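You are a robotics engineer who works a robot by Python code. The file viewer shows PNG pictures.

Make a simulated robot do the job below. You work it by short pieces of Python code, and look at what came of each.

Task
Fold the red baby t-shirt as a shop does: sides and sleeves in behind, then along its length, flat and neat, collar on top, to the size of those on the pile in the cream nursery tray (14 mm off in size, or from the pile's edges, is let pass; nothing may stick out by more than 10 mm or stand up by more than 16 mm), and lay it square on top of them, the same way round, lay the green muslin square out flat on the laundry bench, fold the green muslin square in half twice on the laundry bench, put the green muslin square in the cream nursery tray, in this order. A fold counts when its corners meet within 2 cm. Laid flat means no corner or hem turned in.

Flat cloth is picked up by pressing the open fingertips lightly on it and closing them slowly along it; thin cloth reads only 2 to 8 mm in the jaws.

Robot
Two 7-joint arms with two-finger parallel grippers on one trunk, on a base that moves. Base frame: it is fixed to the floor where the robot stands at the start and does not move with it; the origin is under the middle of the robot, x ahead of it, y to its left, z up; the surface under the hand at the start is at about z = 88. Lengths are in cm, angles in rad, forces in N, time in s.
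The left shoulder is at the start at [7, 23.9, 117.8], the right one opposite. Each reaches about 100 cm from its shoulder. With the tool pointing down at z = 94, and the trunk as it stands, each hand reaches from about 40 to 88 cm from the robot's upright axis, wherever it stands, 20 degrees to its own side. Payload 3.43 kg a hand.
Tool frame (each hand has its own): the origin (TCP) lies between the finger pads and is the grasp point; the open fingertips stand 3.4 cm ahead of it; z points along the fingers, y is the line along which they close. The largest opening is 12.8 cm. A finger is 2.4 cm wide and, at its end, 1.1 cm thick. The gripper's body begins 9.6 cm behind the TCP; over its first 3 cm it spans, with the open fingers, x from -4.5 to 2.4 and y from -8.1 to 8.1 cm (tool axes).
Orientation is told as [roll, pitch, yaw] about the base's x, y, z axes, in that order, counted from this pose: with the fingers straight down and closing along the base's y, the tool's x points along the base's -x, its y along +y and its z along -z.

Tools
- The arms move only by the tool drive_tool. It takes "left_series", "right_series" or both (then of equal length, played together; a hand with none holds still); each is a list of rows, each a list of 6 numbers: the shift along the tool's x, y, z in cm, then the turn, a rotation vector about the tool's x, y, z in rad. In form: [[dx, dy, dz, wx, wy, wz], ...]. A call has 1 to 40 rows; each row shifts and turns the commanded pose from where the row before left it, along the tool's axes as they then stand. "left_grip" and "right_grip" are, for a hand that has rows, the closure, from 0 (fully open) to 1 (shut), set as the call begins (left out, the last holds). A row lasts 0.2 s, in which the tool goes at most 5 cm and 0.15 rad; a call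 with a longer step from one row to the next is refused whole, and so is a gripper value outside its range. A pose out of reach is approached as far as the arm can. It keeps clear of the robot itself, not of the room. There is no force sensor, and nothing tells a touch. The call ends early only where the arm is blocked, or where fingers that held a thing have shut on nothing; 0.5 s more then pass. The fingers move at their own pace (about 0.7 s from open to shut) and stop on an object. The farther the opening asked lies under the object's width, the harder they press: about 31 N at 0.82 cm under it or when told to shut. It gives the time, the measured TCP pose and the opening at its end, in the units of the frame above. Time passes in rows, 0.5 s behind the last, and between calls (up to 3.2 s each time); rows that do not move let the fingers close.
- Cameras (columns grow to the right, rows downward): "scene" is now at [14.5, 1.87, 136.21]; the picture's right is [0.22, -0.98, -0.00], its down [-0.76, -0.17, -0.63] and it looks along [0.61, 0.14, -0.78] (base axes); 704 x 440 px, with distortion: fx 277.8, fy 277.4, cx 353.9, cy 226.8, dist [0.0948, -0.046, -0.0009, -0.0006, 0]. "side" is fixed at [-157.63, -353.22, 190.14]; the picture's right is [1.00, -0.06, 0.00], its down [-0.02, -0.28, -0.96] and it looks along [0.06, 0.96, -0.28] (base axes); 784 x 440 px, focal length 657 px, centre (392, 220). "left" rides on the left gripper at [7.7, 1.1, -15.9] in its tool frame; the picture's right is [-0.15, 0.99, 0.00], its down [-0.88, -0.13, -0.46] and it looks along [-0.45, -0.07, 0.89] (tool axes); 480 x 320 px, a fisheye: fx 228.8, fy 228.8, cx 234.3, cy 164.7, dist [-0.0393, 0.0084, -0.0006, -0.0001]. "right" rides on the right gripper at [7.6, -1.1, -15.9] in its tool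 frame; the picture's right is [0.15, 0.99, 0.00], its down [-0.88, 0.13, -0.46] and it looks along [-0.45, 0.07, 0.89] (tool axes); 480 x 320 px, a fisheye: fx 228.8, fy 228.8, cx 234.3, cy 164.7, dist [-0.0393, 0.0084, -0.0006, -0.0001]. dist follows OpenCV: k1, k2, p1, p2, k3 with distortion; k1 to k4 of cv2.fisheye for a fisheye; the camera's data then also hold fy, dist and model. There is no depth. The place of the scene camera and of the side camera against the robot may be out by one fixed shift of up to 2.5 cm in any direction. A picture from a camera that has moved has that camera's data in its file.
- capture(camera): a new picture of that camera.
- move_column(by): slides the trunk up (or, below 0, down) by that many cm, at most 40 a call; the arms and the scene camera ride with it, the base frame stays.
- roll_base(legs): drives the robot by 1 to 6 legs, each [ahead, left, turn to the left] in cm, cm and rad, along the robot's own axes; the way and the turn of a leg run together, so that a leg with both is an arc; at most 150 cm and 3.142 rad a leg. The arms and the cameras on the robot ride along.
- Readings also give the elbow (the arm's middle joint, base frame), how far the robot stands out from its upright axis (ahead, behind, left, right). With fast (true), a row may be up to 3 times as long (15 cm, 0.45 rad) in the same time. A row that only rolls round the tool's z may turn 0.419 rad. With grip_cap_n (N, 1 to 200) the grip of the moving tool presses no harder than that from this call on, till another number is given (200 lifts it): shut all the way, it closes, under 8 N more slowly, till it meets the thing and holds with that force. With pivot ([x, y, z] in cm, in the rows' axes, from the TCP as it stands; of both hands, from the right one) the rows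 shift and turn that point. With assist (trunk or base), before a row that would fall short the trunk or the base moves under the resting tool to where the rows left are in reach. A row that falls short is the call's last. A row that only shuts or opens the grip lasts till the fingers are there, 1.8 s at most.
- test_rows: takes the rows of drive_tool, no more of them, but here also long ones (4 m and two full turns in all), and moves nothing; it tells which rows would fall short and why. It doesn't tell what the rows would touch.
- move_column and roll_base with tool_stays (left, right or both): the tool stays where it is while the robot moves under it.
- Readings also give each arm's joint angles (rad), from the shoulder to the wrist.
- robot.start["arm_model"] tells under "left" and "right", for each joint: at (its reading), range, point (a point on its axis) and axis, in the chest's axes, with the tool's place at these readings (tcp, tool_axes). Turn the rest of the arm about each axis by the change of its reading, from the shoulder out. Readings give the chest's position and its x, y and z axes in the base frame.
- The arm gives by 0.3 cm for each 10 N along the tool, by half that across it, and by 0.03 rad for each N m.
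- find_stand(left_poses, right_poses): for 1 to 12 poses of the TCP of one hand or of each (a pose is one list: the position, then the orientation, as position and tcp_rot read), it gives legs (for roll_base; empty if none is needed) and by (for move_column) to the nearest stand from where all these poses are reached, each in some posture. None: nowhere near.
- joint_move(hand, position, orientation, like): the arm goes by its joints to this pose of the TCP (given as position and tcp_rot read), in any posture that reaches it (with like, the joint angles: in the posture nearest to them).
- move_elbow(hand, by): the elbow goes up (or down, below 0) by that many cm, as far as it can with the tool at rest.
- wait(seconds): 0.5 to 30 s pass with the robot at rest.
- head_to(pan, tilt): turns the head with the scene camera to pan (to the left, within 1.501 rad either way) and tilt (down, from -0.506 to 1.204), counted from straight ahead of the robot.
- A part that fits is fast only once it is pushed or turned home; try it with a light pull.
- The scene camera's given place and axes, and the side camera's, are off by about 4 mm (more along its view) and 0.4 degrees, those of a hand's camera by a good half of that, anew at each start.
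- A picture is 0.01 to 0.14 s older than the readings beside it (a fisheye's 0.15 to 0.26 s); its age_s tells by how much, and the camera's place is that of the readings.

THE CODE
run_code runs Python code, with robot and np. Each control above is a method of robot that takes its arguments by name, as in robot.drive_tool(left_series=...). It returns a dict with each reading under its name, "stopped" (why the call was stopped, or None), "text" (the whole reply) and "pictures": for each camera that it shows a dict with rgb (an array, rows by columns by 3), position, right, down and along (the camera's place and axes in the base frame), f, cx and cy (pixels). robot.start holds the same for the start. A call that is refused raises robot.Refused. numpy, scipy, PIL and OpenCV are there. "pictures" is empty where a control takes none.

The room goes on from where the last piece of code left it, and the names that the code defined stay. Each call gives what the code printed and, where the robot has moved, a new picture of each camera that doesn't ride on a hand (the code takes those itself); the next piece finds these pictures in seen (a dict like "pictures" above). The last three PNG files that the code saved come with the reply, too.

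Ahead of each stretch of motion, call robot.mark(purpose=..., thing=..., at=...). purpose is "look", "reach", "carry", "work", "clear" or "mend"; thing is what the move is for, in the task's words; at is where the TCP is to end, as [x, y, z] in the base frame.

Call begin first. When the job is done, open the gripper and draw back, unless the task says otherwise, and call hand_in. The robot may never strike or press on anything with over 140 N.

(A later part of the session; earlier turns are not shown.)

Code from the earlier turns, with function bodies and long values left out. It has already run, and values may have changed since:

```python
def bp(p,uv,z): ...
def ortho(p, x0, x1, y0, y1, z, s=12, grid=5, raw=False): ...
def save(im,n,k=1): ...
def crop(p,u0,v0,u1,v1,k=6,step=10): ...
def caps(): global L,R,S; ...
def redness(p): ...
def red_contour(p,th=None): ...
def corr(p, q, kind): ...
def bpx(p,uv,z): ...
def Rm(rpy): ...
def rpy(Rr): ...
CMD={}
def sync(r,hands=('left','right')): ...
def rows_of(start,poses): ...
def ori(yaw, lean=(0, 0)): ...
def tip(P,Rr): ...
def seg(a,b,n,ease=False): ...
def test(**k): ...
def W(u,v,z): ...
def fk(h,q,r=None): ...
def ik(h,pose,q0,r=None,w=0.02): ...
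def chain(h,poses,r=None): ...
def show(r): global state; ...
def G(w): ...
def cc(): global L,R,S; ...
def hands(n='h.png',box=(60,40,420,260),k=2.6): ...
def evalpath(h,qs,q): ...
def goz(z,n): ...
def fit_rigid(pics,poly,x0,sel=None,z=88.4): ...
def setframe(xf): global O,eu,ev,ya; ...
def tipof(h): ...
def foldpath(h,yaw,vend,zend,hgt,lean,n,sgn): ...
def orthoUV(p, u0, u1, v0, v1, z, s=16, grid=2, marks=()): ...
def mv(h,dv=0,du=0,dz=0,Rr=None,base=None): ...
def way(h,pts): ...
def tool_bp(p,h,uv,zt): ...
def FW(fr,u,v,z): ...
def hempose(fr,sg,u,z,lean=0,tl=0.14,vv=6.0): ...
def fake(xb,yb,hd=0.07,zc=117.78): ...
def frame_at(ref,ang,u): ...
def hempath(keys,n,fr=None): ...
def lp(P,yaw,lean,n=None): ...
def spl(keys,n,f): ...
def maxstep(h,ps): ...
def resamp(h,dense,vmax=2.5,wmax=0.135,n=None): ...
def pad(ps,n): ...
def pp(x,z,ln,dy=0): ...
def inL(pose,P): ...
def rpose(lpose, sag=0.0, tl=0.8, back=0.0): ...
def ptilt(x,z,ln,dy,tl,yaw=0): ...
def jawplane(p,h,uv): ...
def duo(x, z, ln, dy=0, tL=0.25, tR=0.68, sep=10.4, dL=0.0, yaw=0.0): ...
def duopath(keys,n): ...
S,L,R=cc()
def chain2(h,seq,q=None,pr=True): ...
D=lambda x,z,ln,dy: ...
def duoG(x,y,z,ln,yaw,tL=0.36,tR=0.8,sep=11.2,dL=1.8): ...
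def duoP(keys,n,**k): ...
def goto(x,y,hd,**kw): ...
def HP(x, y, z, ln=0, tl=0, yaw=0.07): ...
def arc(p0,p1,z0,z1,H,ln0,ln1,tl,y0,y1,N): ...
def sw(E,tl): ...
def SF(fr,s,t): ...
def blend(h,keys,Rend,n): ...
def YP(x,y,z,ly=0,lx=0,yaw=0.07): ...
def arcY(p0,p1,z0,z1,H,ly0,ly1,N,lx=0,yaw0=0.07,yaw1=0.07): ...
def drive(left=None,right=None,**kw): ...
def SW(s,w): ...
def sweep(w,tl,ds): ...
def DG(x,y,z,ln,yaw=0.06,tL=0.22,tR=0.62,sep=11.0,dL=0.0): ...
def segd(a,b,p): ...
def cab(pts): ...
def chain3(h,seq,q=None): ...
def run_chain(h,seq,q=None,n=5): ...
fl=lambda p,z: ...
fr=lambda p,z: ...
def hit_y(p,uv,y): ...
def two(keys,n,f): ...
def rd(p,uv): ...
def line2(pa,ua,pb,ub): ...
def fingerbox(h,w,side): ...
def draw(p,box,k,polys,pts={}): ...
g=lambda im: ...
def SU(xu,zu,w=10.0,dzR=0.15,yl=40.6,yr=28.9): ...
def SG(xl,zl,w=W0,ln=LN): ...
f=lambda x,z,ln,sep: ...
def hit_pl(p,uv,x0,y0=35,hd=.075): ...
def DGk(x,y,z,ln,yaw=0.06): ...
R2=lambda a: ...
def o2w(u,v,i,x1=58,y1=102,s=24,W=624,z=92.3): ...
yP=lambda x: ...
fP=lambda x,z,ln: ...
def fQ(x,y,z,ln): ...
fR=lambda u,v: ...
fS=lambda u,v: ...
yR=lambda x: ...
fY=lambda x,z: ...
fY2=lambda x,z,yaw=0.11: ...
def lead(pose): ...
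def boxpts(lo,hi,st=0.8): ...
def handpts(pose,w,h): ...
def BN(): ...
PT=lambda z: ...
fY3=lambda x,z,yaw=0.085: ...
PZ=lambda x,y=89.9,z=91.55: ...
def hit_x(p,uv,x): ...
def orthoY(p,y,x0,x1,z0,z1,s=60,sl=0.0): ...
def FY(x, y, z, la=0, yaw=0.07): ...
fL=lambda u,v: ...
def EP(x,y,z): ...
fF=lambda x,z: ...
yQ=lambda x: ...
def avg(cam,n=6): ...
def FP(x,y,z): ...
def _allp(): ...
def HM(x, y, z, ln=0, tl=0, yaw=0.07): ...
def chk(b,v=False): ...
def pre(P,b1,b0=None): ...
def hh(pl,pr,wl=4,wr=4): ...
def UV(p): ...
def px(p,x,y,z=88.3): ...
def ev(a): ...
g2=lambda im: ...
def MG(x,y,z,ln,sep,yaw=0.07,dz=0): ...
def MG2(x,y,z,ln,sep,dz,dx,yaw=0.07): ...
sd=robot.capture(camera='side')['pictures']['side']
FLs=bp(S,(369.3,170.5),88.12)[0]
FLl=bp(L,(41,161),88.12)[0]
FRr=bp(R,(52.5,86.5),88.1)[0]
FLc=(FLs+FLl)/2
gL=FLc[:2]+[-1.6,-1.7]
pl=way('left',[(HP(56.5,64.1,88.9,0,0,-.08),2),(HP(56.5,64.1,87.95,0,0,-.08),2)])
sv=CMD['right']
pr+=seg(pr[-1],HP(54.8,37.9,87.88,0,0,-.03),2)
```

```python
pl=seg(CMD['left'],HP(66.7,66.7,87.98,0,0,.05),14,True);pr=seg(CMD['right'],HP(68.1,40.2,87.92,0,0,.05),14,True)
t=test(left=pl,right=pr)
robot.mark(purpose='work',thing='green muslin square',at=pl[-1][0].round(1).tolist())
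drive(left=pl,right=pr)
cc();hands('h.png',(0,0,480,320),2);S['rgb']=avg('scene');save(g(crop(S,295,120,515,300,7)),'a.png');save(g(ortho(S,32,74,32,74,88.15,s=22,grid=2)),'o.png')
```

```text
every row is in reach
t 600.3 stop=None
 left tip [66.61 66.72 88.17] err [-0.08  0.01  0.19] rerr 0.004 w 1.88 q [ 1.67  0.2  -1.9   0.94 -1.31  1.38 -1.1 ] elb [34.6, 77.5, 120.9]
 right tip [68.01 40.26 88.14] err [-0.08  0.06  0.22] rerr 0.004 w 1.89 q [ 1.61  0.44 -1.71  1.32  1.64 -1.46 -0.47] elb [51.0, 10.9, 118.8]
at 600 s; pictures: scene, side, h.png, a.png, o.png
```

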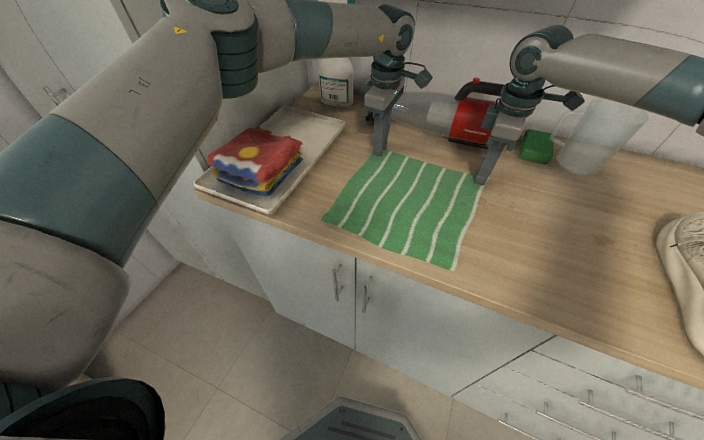

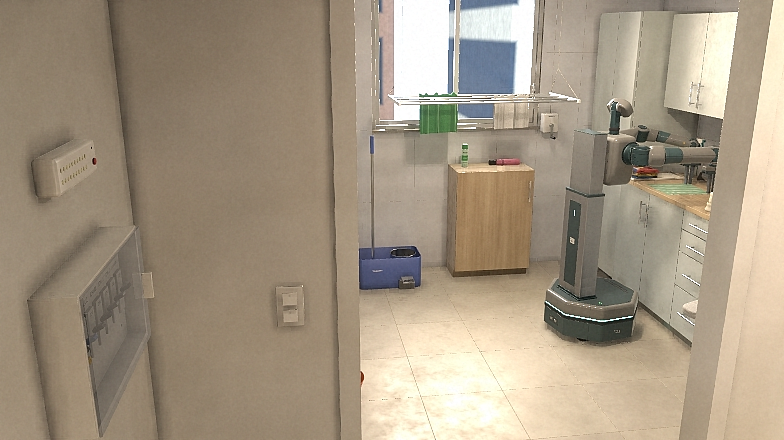

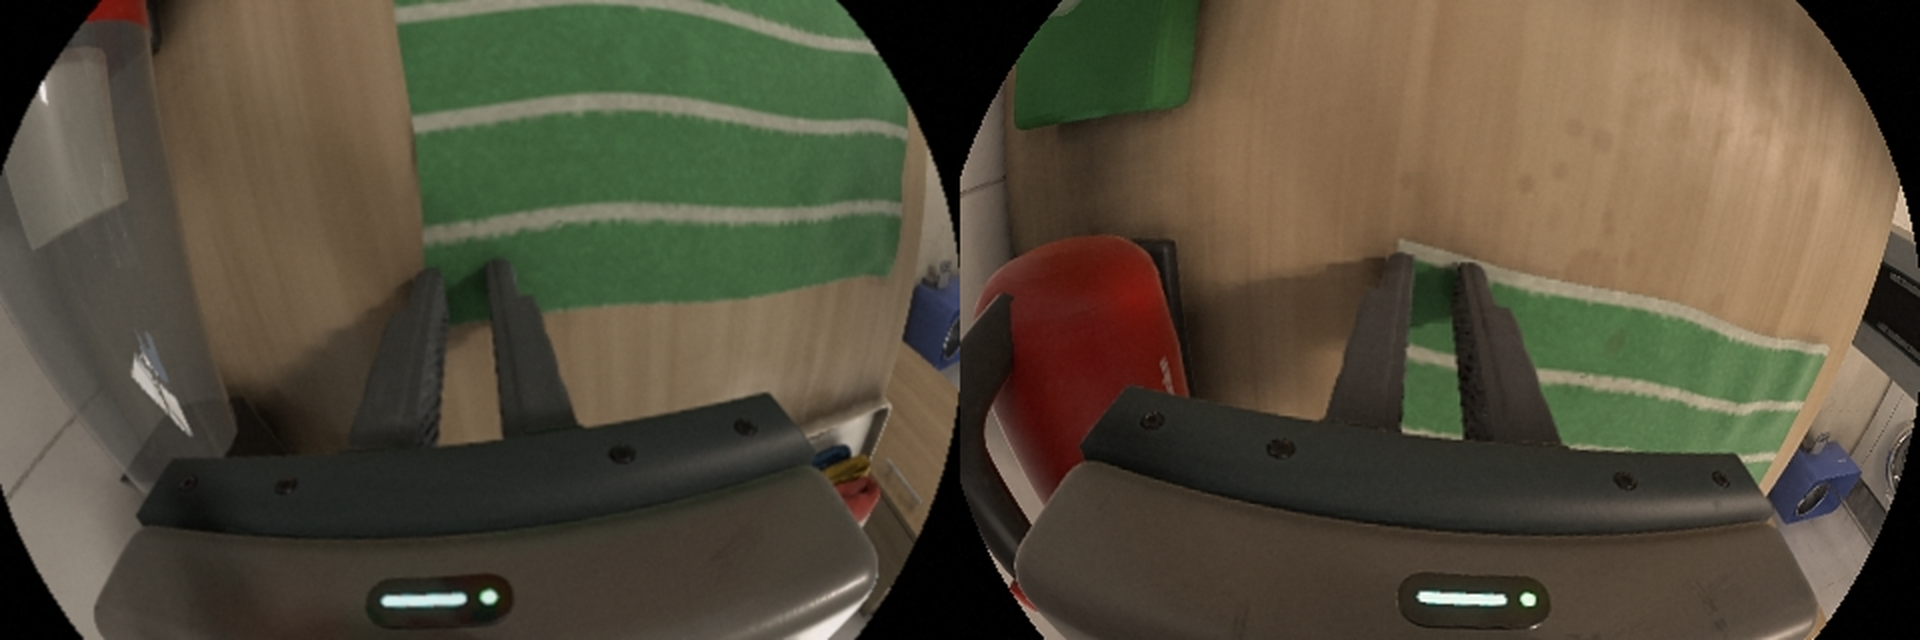

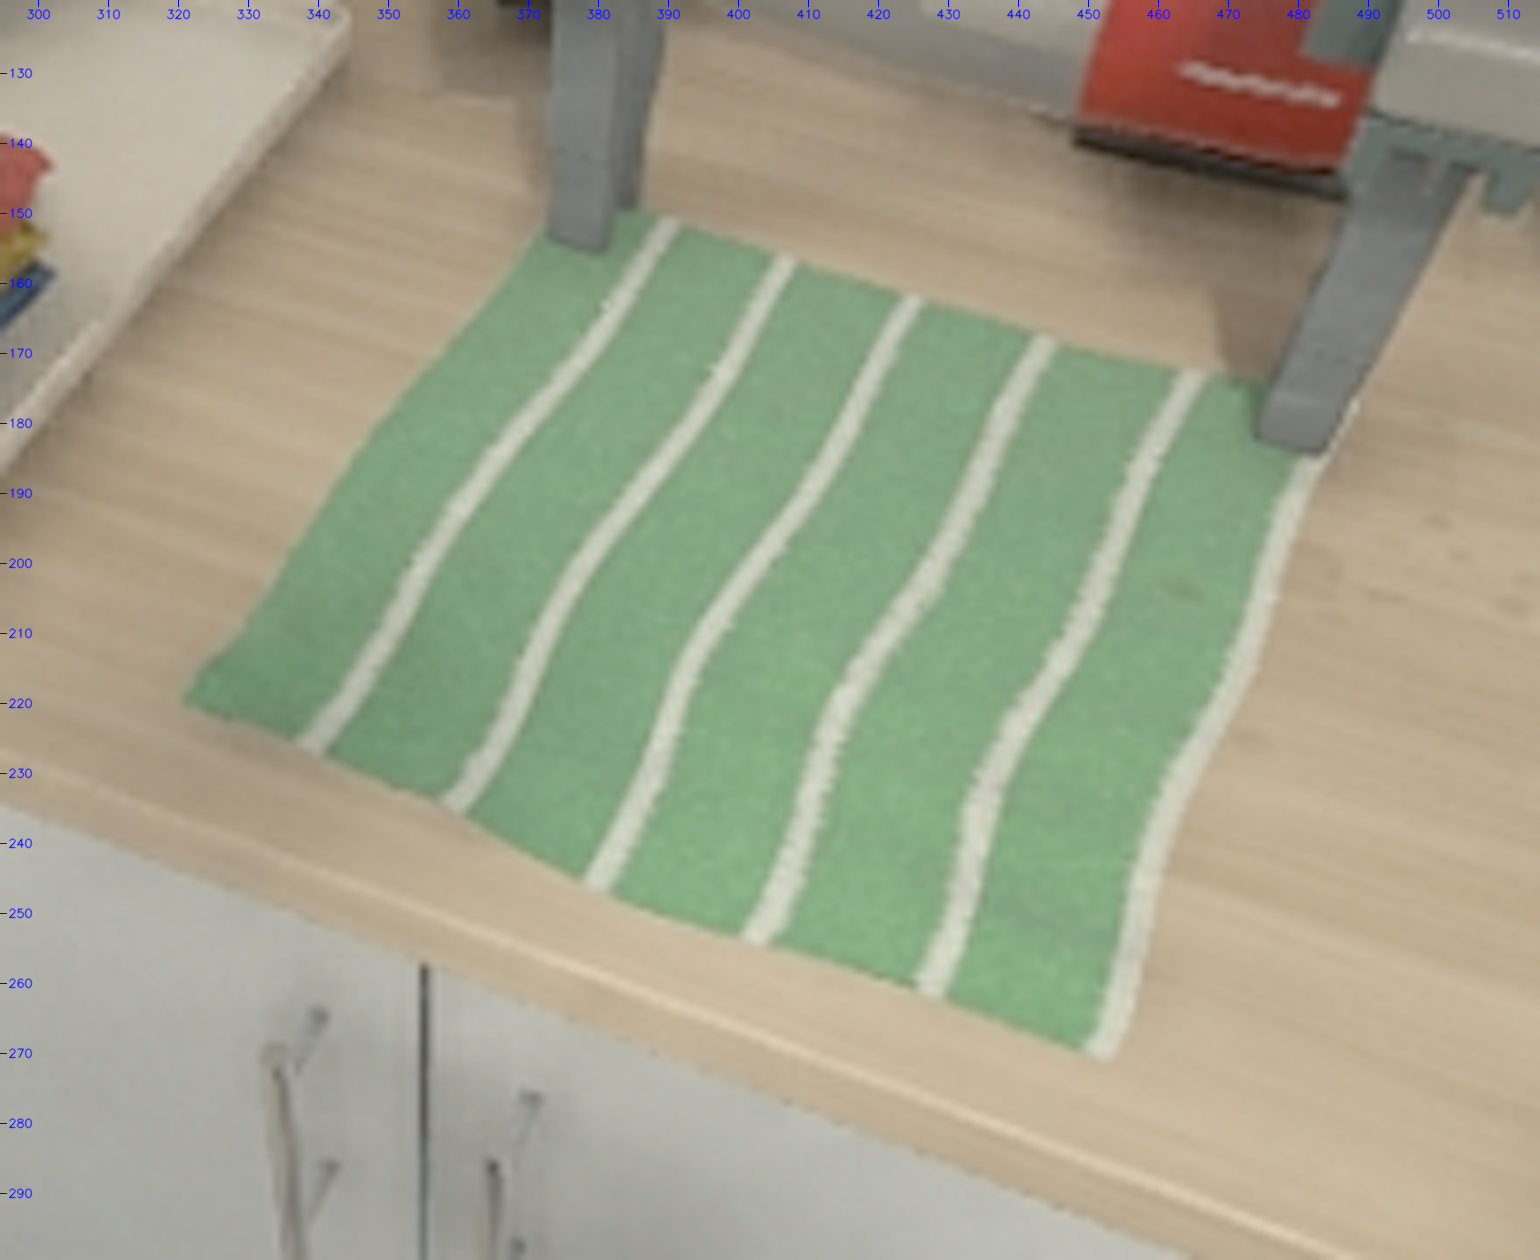

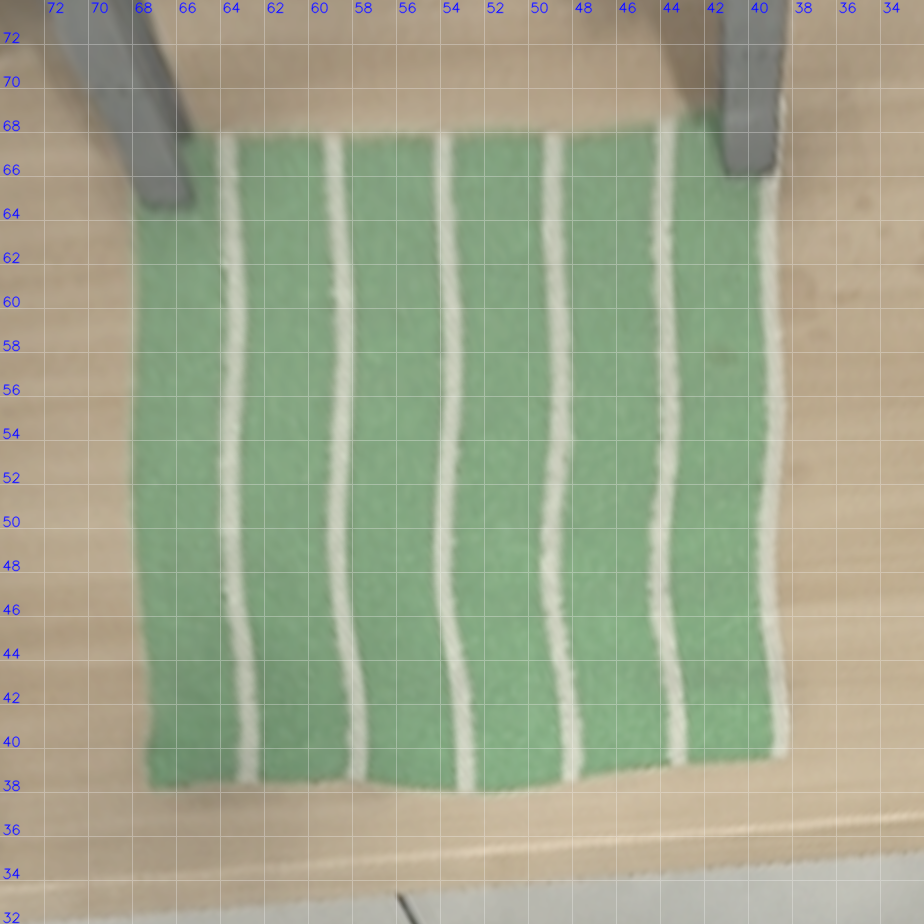

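```python
pl=way('left',[(HP(66.7,66.7,89.6,0,0,.05),1),(HP(65.0,66.7,98,0.03,0,.05),4)]);pr=way('right',[(HP(68.1,40.2,89.6,0,0,.05),1),(HP(66.3,40.2,98,0.03,0,.05),4)])
t=test(left=pl,right=pr)
robot.mark(purpose='clear',thing='green muslin square',at=pl[-1][0].round(1).tolist())
drive(left=pl,right=pr)
r=robot.wait(seconds=2)
cc();S['rgb']=avg('scene');L['rgb']=avg('left');R['rgb']=avg('right');FLAT=dict(S=S,L=L,R=R)
save(np.hstack([g(ortho(p,34,74,34,72,88.15,s=17,grid=2)) for p in (S,L,R)]),'o.png');save(g(crop(S,295,120,515,300,7)),'a.png')
sd=robot.capture(camera='side')['pictures']['side'];sd['rgb']=avg('side');save(g(crop(sd,635,170,715,205,16,10)),'b.png')
```

```text
every row is in reach
t 601.8 stop=None
 left tip [64.97 66.76 98.01] err [-0.03  0.07  0.01] rerr 0.004 w 1.89 q [ 1.82  0.26 -1.87  1.09 -1.27  1.46 -1.03] elb [32.5, 79.8, 127.3]
 right tip [66.26 40.25 97.93] err [-0.04  0.07 -0.07] rerr 0.003 w 1.89 q [ 1.75  0.47 -1.67  1.42  1.7  -1.57 -0.4 ] elb [50.4, 9.6, 124.6]
at 604 s; pictures: scene, side, o.png, a.png, b.png
```

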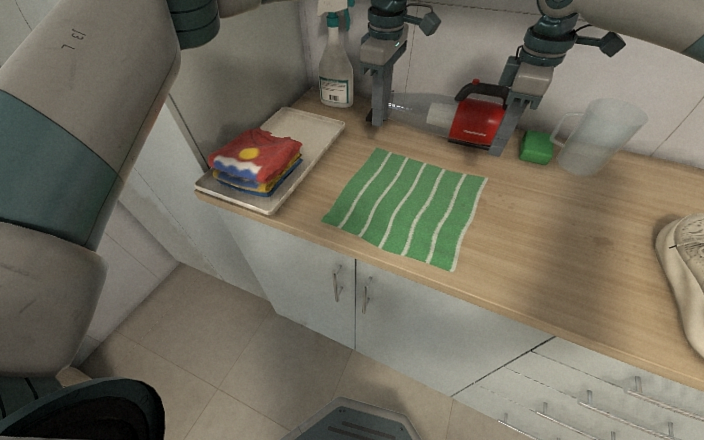

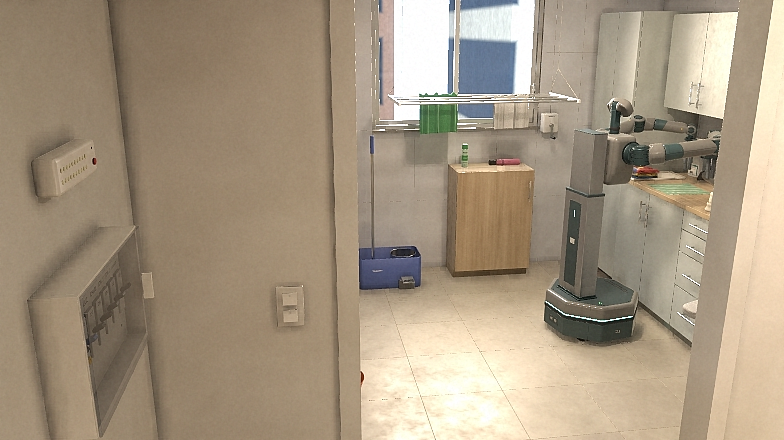

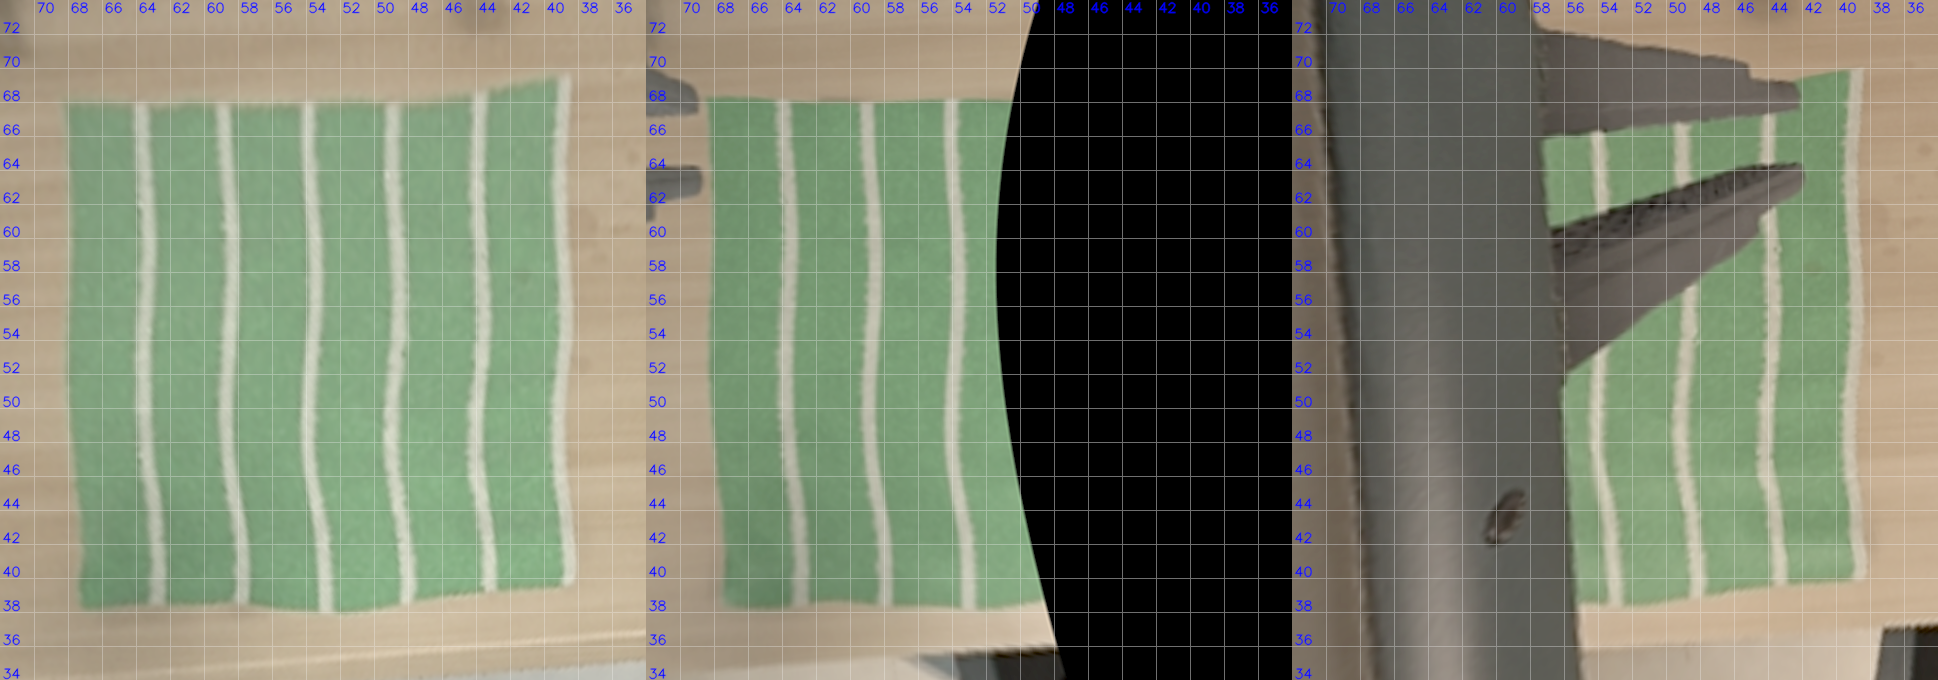

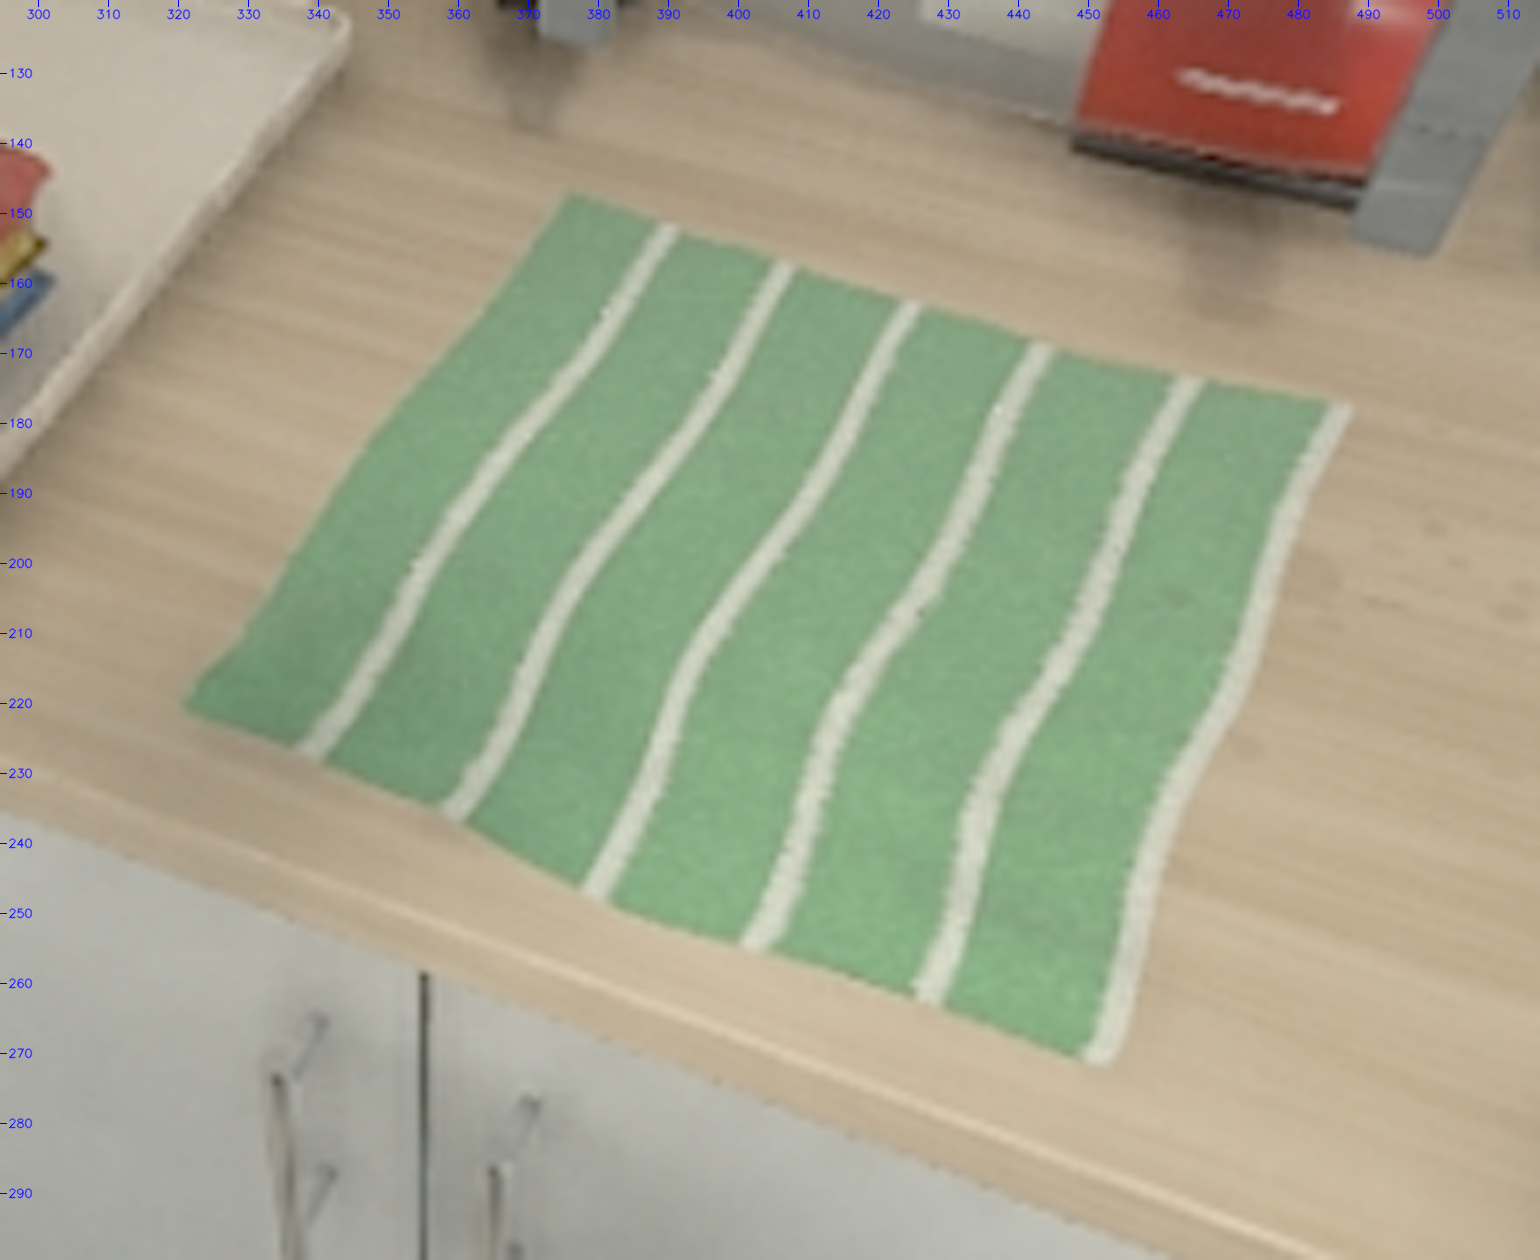

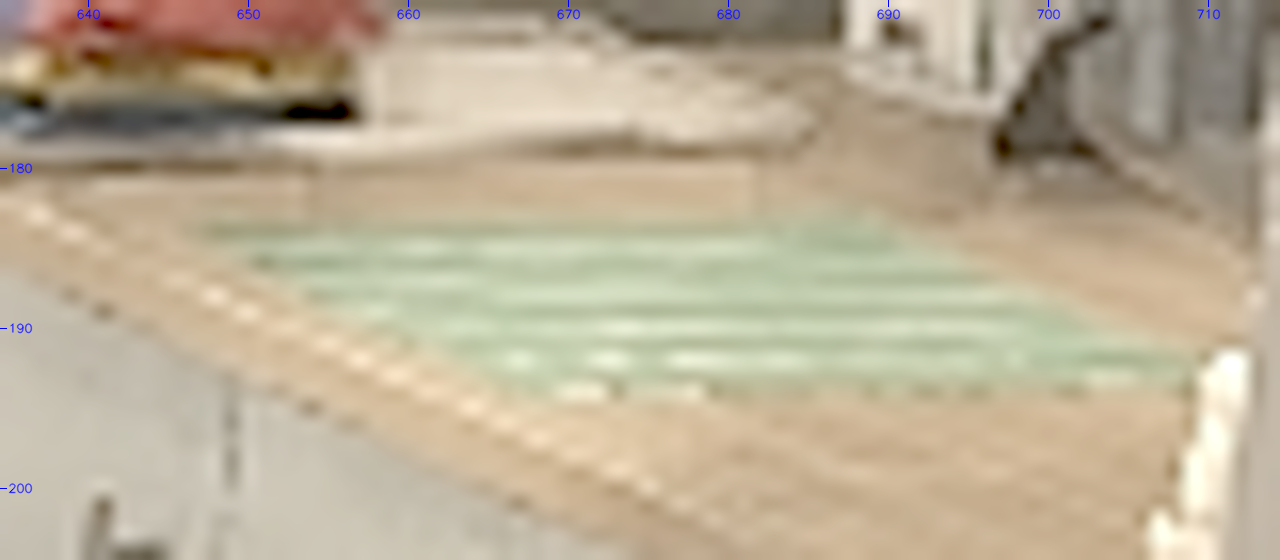

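```python
gL=np.array([66.95,66.85]);gR=np.array([68.3,39.85])
pl=way('left',[(HP(*gL,90.5,0,0,0.0),3),(HP(*gL,88.8,0,0,0.0),1),(HP(*gL,87.97,0,0,0.0),2)]);pr=way('right',[(HP(*gR,90.5,0,0,.14),3),(HP(*gR,88.8,0,0,.14),1),(HP(*gR,87.92,0,0,.14),2)])
t=test(left=pl,right=pr)
robot.mark(purpose='reach',thing='green muslin square',at=pl[-1][0].round(1).tolist())
drive(left=pl,right=pr)
cc();save(np.hstack([g(crop(L,185,100,275,180,10,5)),g(crop(R,195,100,285,180,10,5))]),'h.png')
```

```text
every row is in reach
t 605.3 stop=None
 left tip [66.9  66.89 88.17] err [-0.05  0.02  0.2 ] rerr 0.005 w 1.89 q [ 1.66  0.19 -1.89  0.93 -1.32  1.38 -1.15] elb [34.7, 77.3, 121.0]
 right tip [68.25 39.91 88.14] err [-0.06  0.07  0.22] rerr 0.003 w 1.91 q [ 1.6   0.45 -1.7   1.32  1.62 -1.46 -0.56] elb [51.0, 10.6, 118.9]
at 605 s; pictures: scene, side, h.png
```

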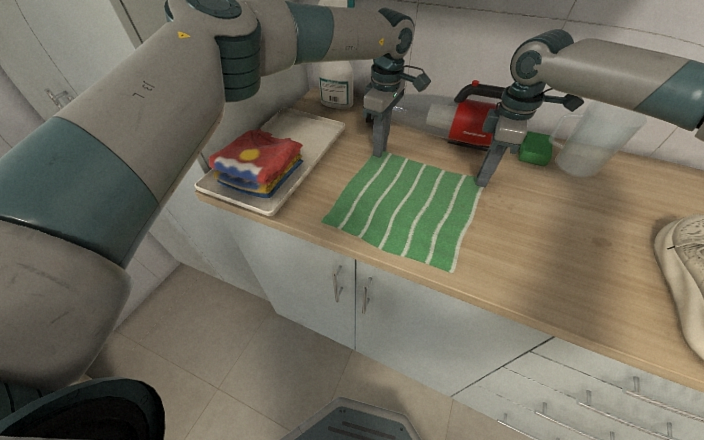

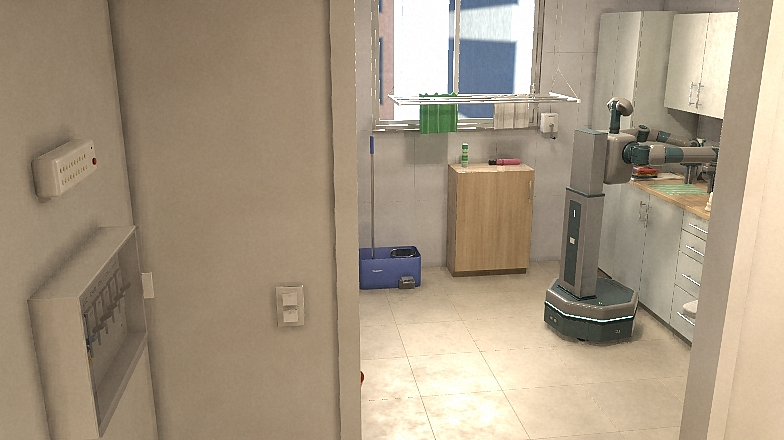

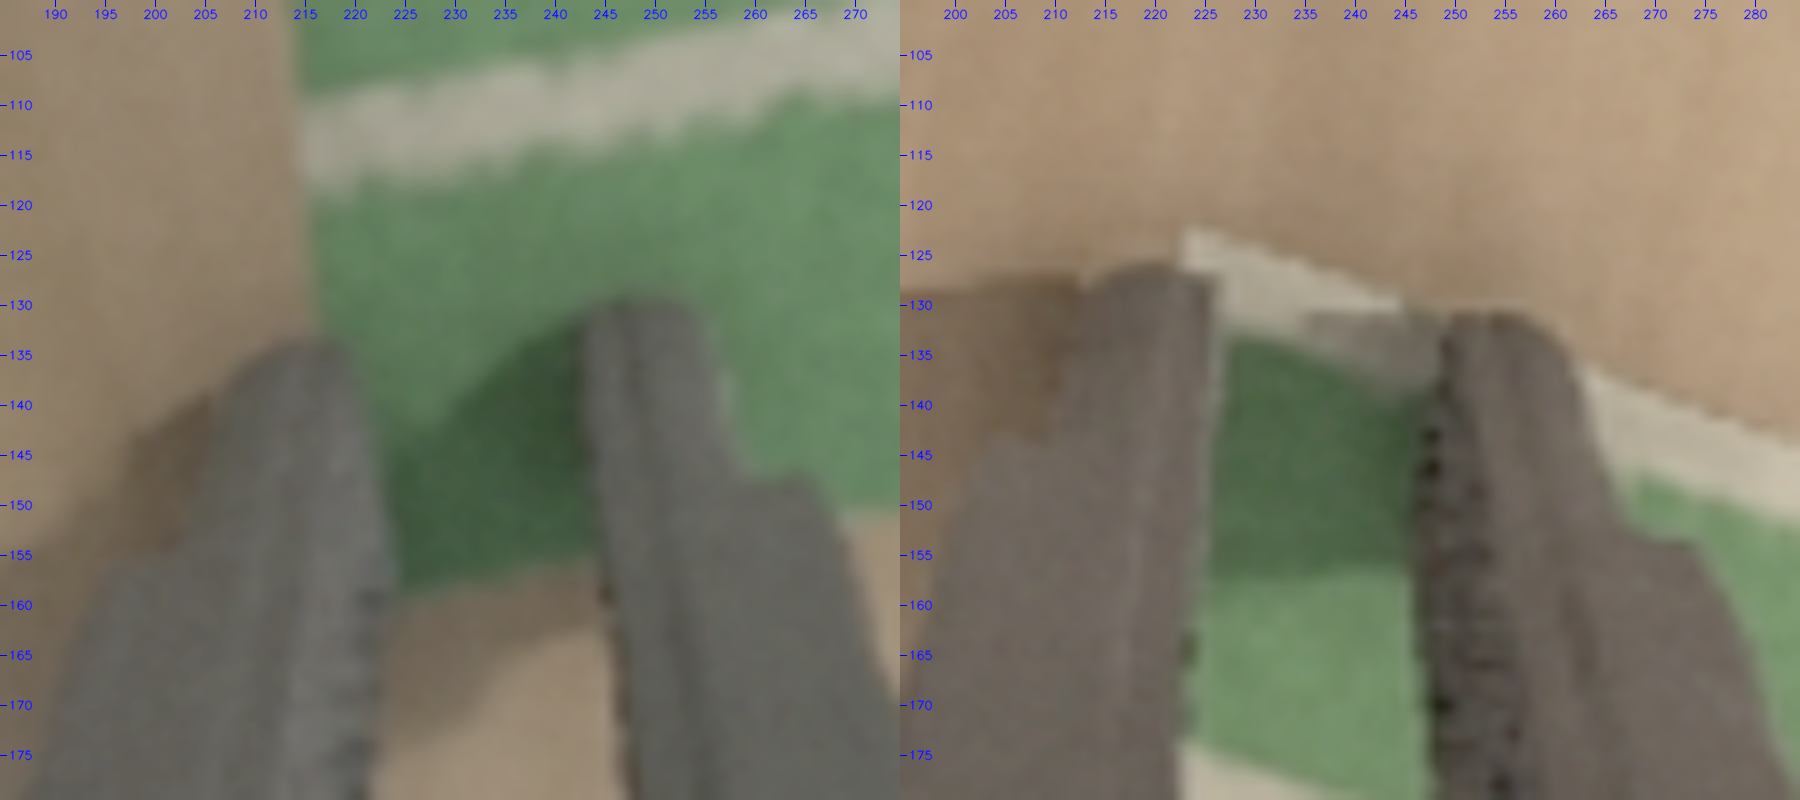

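```python
drive(left=[CMD['left']]*4,right=[CMD['right']]*4,lw=0,rw=0,grip_cap_n=7)
cc();save(np.hstack([g(crop(L,185,100,275,180,10,5)),g(crop(R,195,100,285,180,10,5))]),'h.png')
```

```text
t 611.1 stop=None
 left tip [66.92 66.9  88.17] err [-0.04  0.04  0.2 ] rerr 0.005 w 0.00 q [ 1.66  0.19 -1.89  0.92 -1.32  1.38 -1.15] elb [34.7, 77.29, 120.9]
 right tip [68.25 39.92 88.14] err [-0.05  0.06  0.22] rerr 0.003 w 0.00 q [ 1.6   0.44 -1.7   1.32  1.62 -1.46 -0.56] elb [51.0, 10.6, 118.8]
at 611 s; pictures: scene, side, h.png
```

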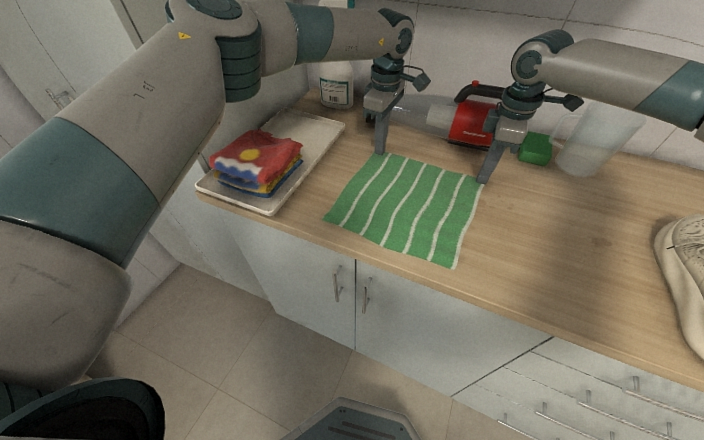

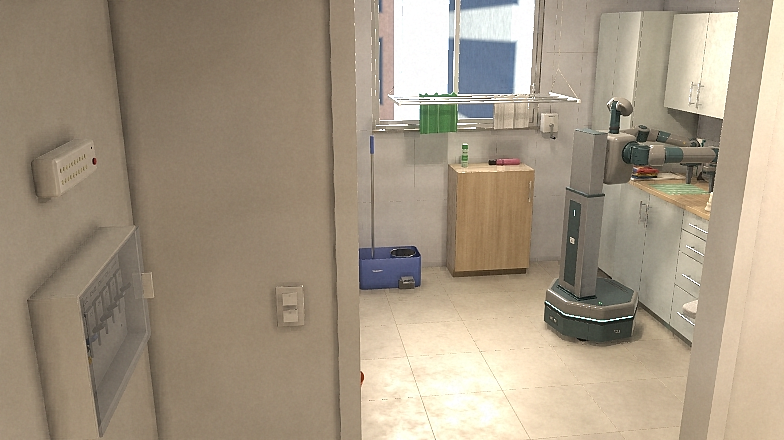

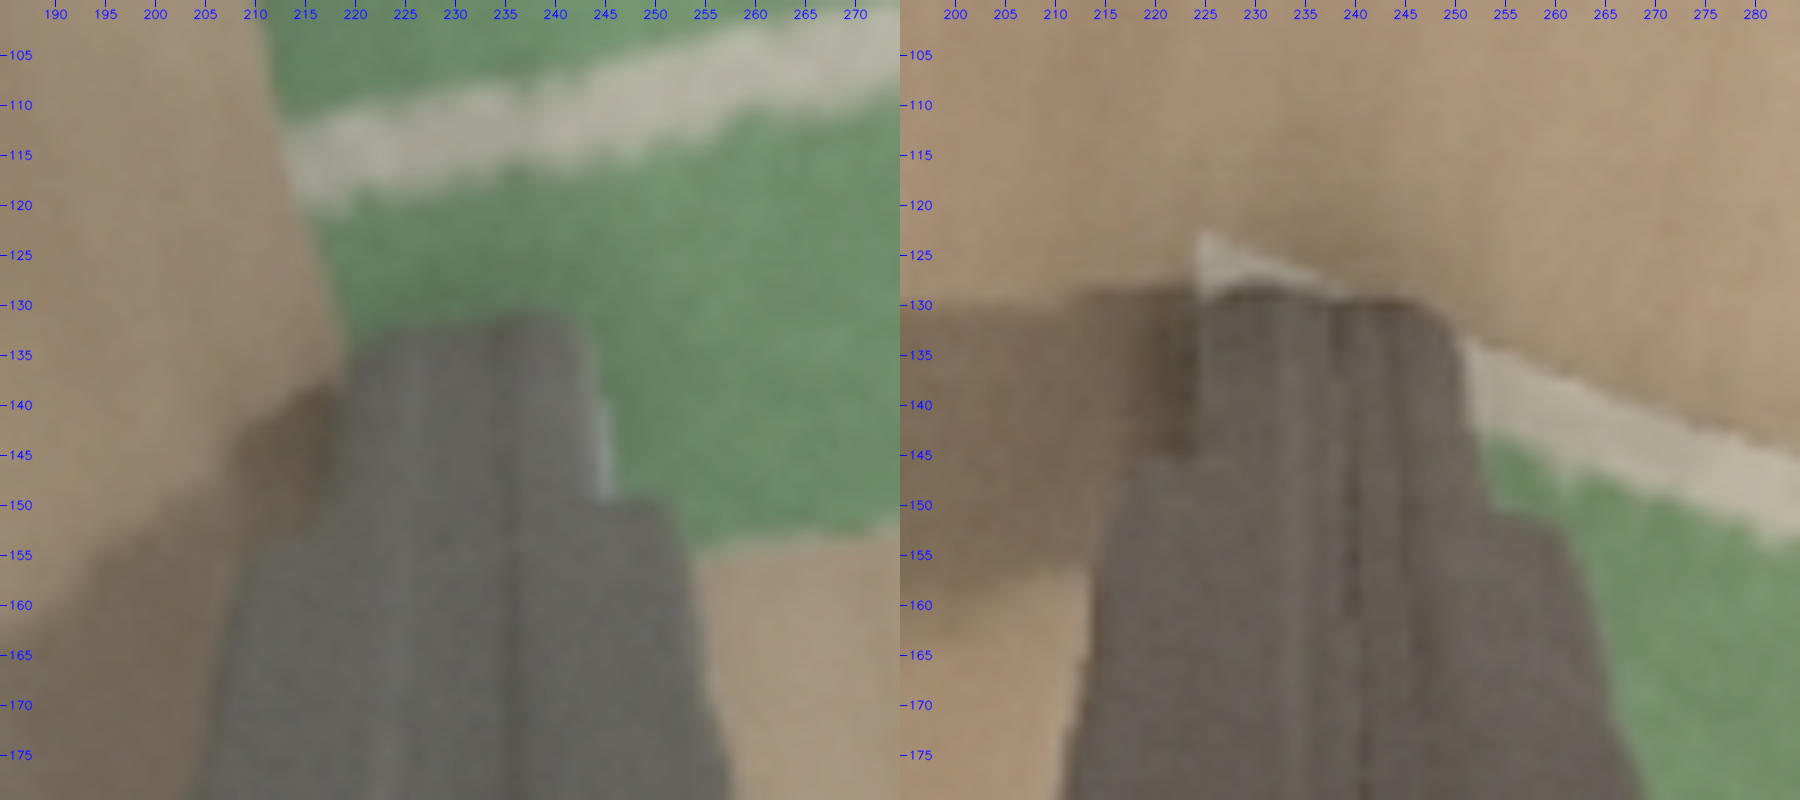

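```python
robot.mark(purpose='mend',thing='green muslin square',at=HP(65.5,66.85,88,0,0,0)[0].round(1).tolist())
drive(left=way('left',[(HP(66.95,66.85,89.2,0,0,0),2)]),right=way('right',[(HP(68.3,39.85,89.2,0,0,.14),2)]),quiet=True)
drive(left=way('left',[(HP(65.55,66.8,89.3,0,0,0),2)]),right=way('right',[(HP(66.85,40.2,89.3,0,0,.07),2)]),lw=4.4,rw=4.4,grip_cap_n=200)
cc();save(np.hstack([g(ortho(L,60,72,60,72,88.12,s=70,grid=1)),g(ortho(R,60,72,34,46,88.12,s=70,grid=1))]),'h.png')
```

```text
t 613.5 stop=None
 left tip [65.47 66.86 89.32] err [-0.07  0.05  0.02] rerr 0.005 w 4.38 q [ 1.69  0.24 -1.89  1.03 -1.33  1.38 -1.09] elb [33.9, 78.89, 122.2]
 right tip [66.82 40.24 89.26] err [-0.02  0.03 -0.04] rerr 0.003 w 4.39 q [ 1.61  0.46 -1.68  1.38  1.62 -1.48 -0.44] elb [51.0, 10.0, 119.4]
at 614 s; pictures: scene, side, h.png
```

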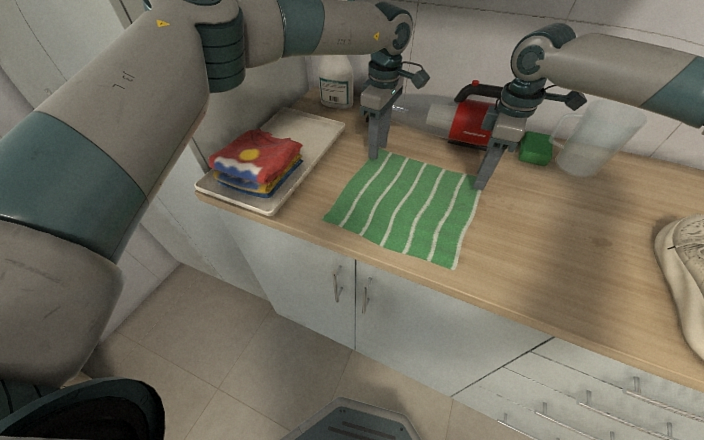

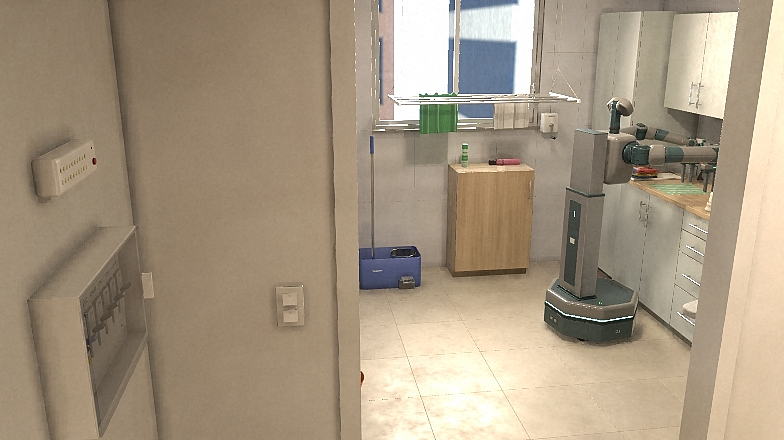

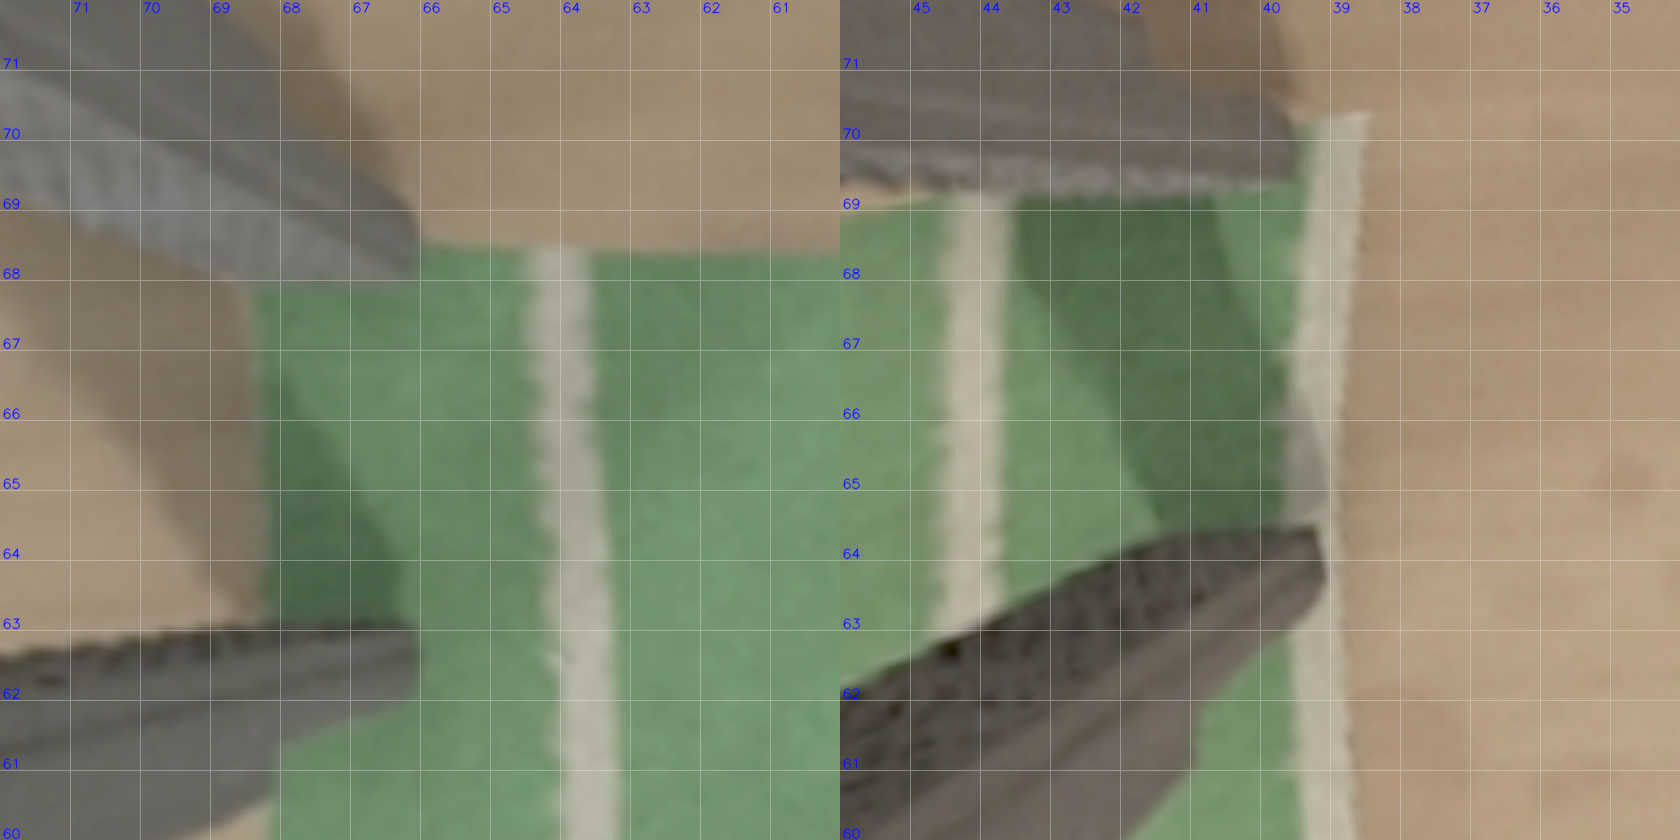

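```python
robot.mark(purpose='reach',thing='green muslin square',at=HP(65.9,66.8,88,0,0,0)[0].round(1).tolist())
drive(left=way('left',[(HP(65.9,66.8,88.7,0,0,0),1),(HP(65.9,66.8,87.97,0,0,0),2)]),right=way('right',[(HP(67.3,40.3,88.7,0,0,.09),1),(HP(67.3,40.3,87.92,0,0,.09),2)]))
cc();h1=np.hstack([g(crop(L,175,95,285,180,8,5)),g(crop(R,185,95,295,180,8,5))])
drive(left=[CMD['left']]*2,right=[CMD['right']]*2,lw=2.8,rw=2.8,grip_cap_n=7)
cc();save(np.vstack([h1,np.hstack([g(crop(L,175,95,285,180,8,5)),g(crop(R,185,95,295,180,8,5))])]),'h.png')
```

```text
t 614.5 stop=None
 left tip [65.8  66.93 88.17] err [-0.1   0.11  0.2 ] rerr 0.005 w 4.38 q [ 1.67  0.23 -1.89  1.   -1.34  1.37 -1.11] elb [34.2, 78.6, 121.3]
 right tip [67.29 40.37 88.14] err [0.   0.06 0.22] rerr 0.005 w 4.39 q [ 1.59  0.45 -1.69  1.36  1.61 -1.47 -0.48] elb [51.0, 10.4, 118.7]
t 616.0 stop=None
 left tip [65.82 66.92 88.17] err [-0.08  0.11  0.2 ] rerr 0.005 w 2.66 q [ 1.66  0.22 -1.89  1.   -1.33  1.37 -1.11] elb [34.2, 78.5, 121.3]
 right tip [67.29 40.38 88.14] err [-0.01  0.08  0.22] rerr 0.001 w 2.71 q [ 1.59  0.45 -1.69  1.35  1.61 -1.47 -0.48] elb [51.0, 10.5, 118.7]
at 616 s; pictures: scene, side, h.png
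```

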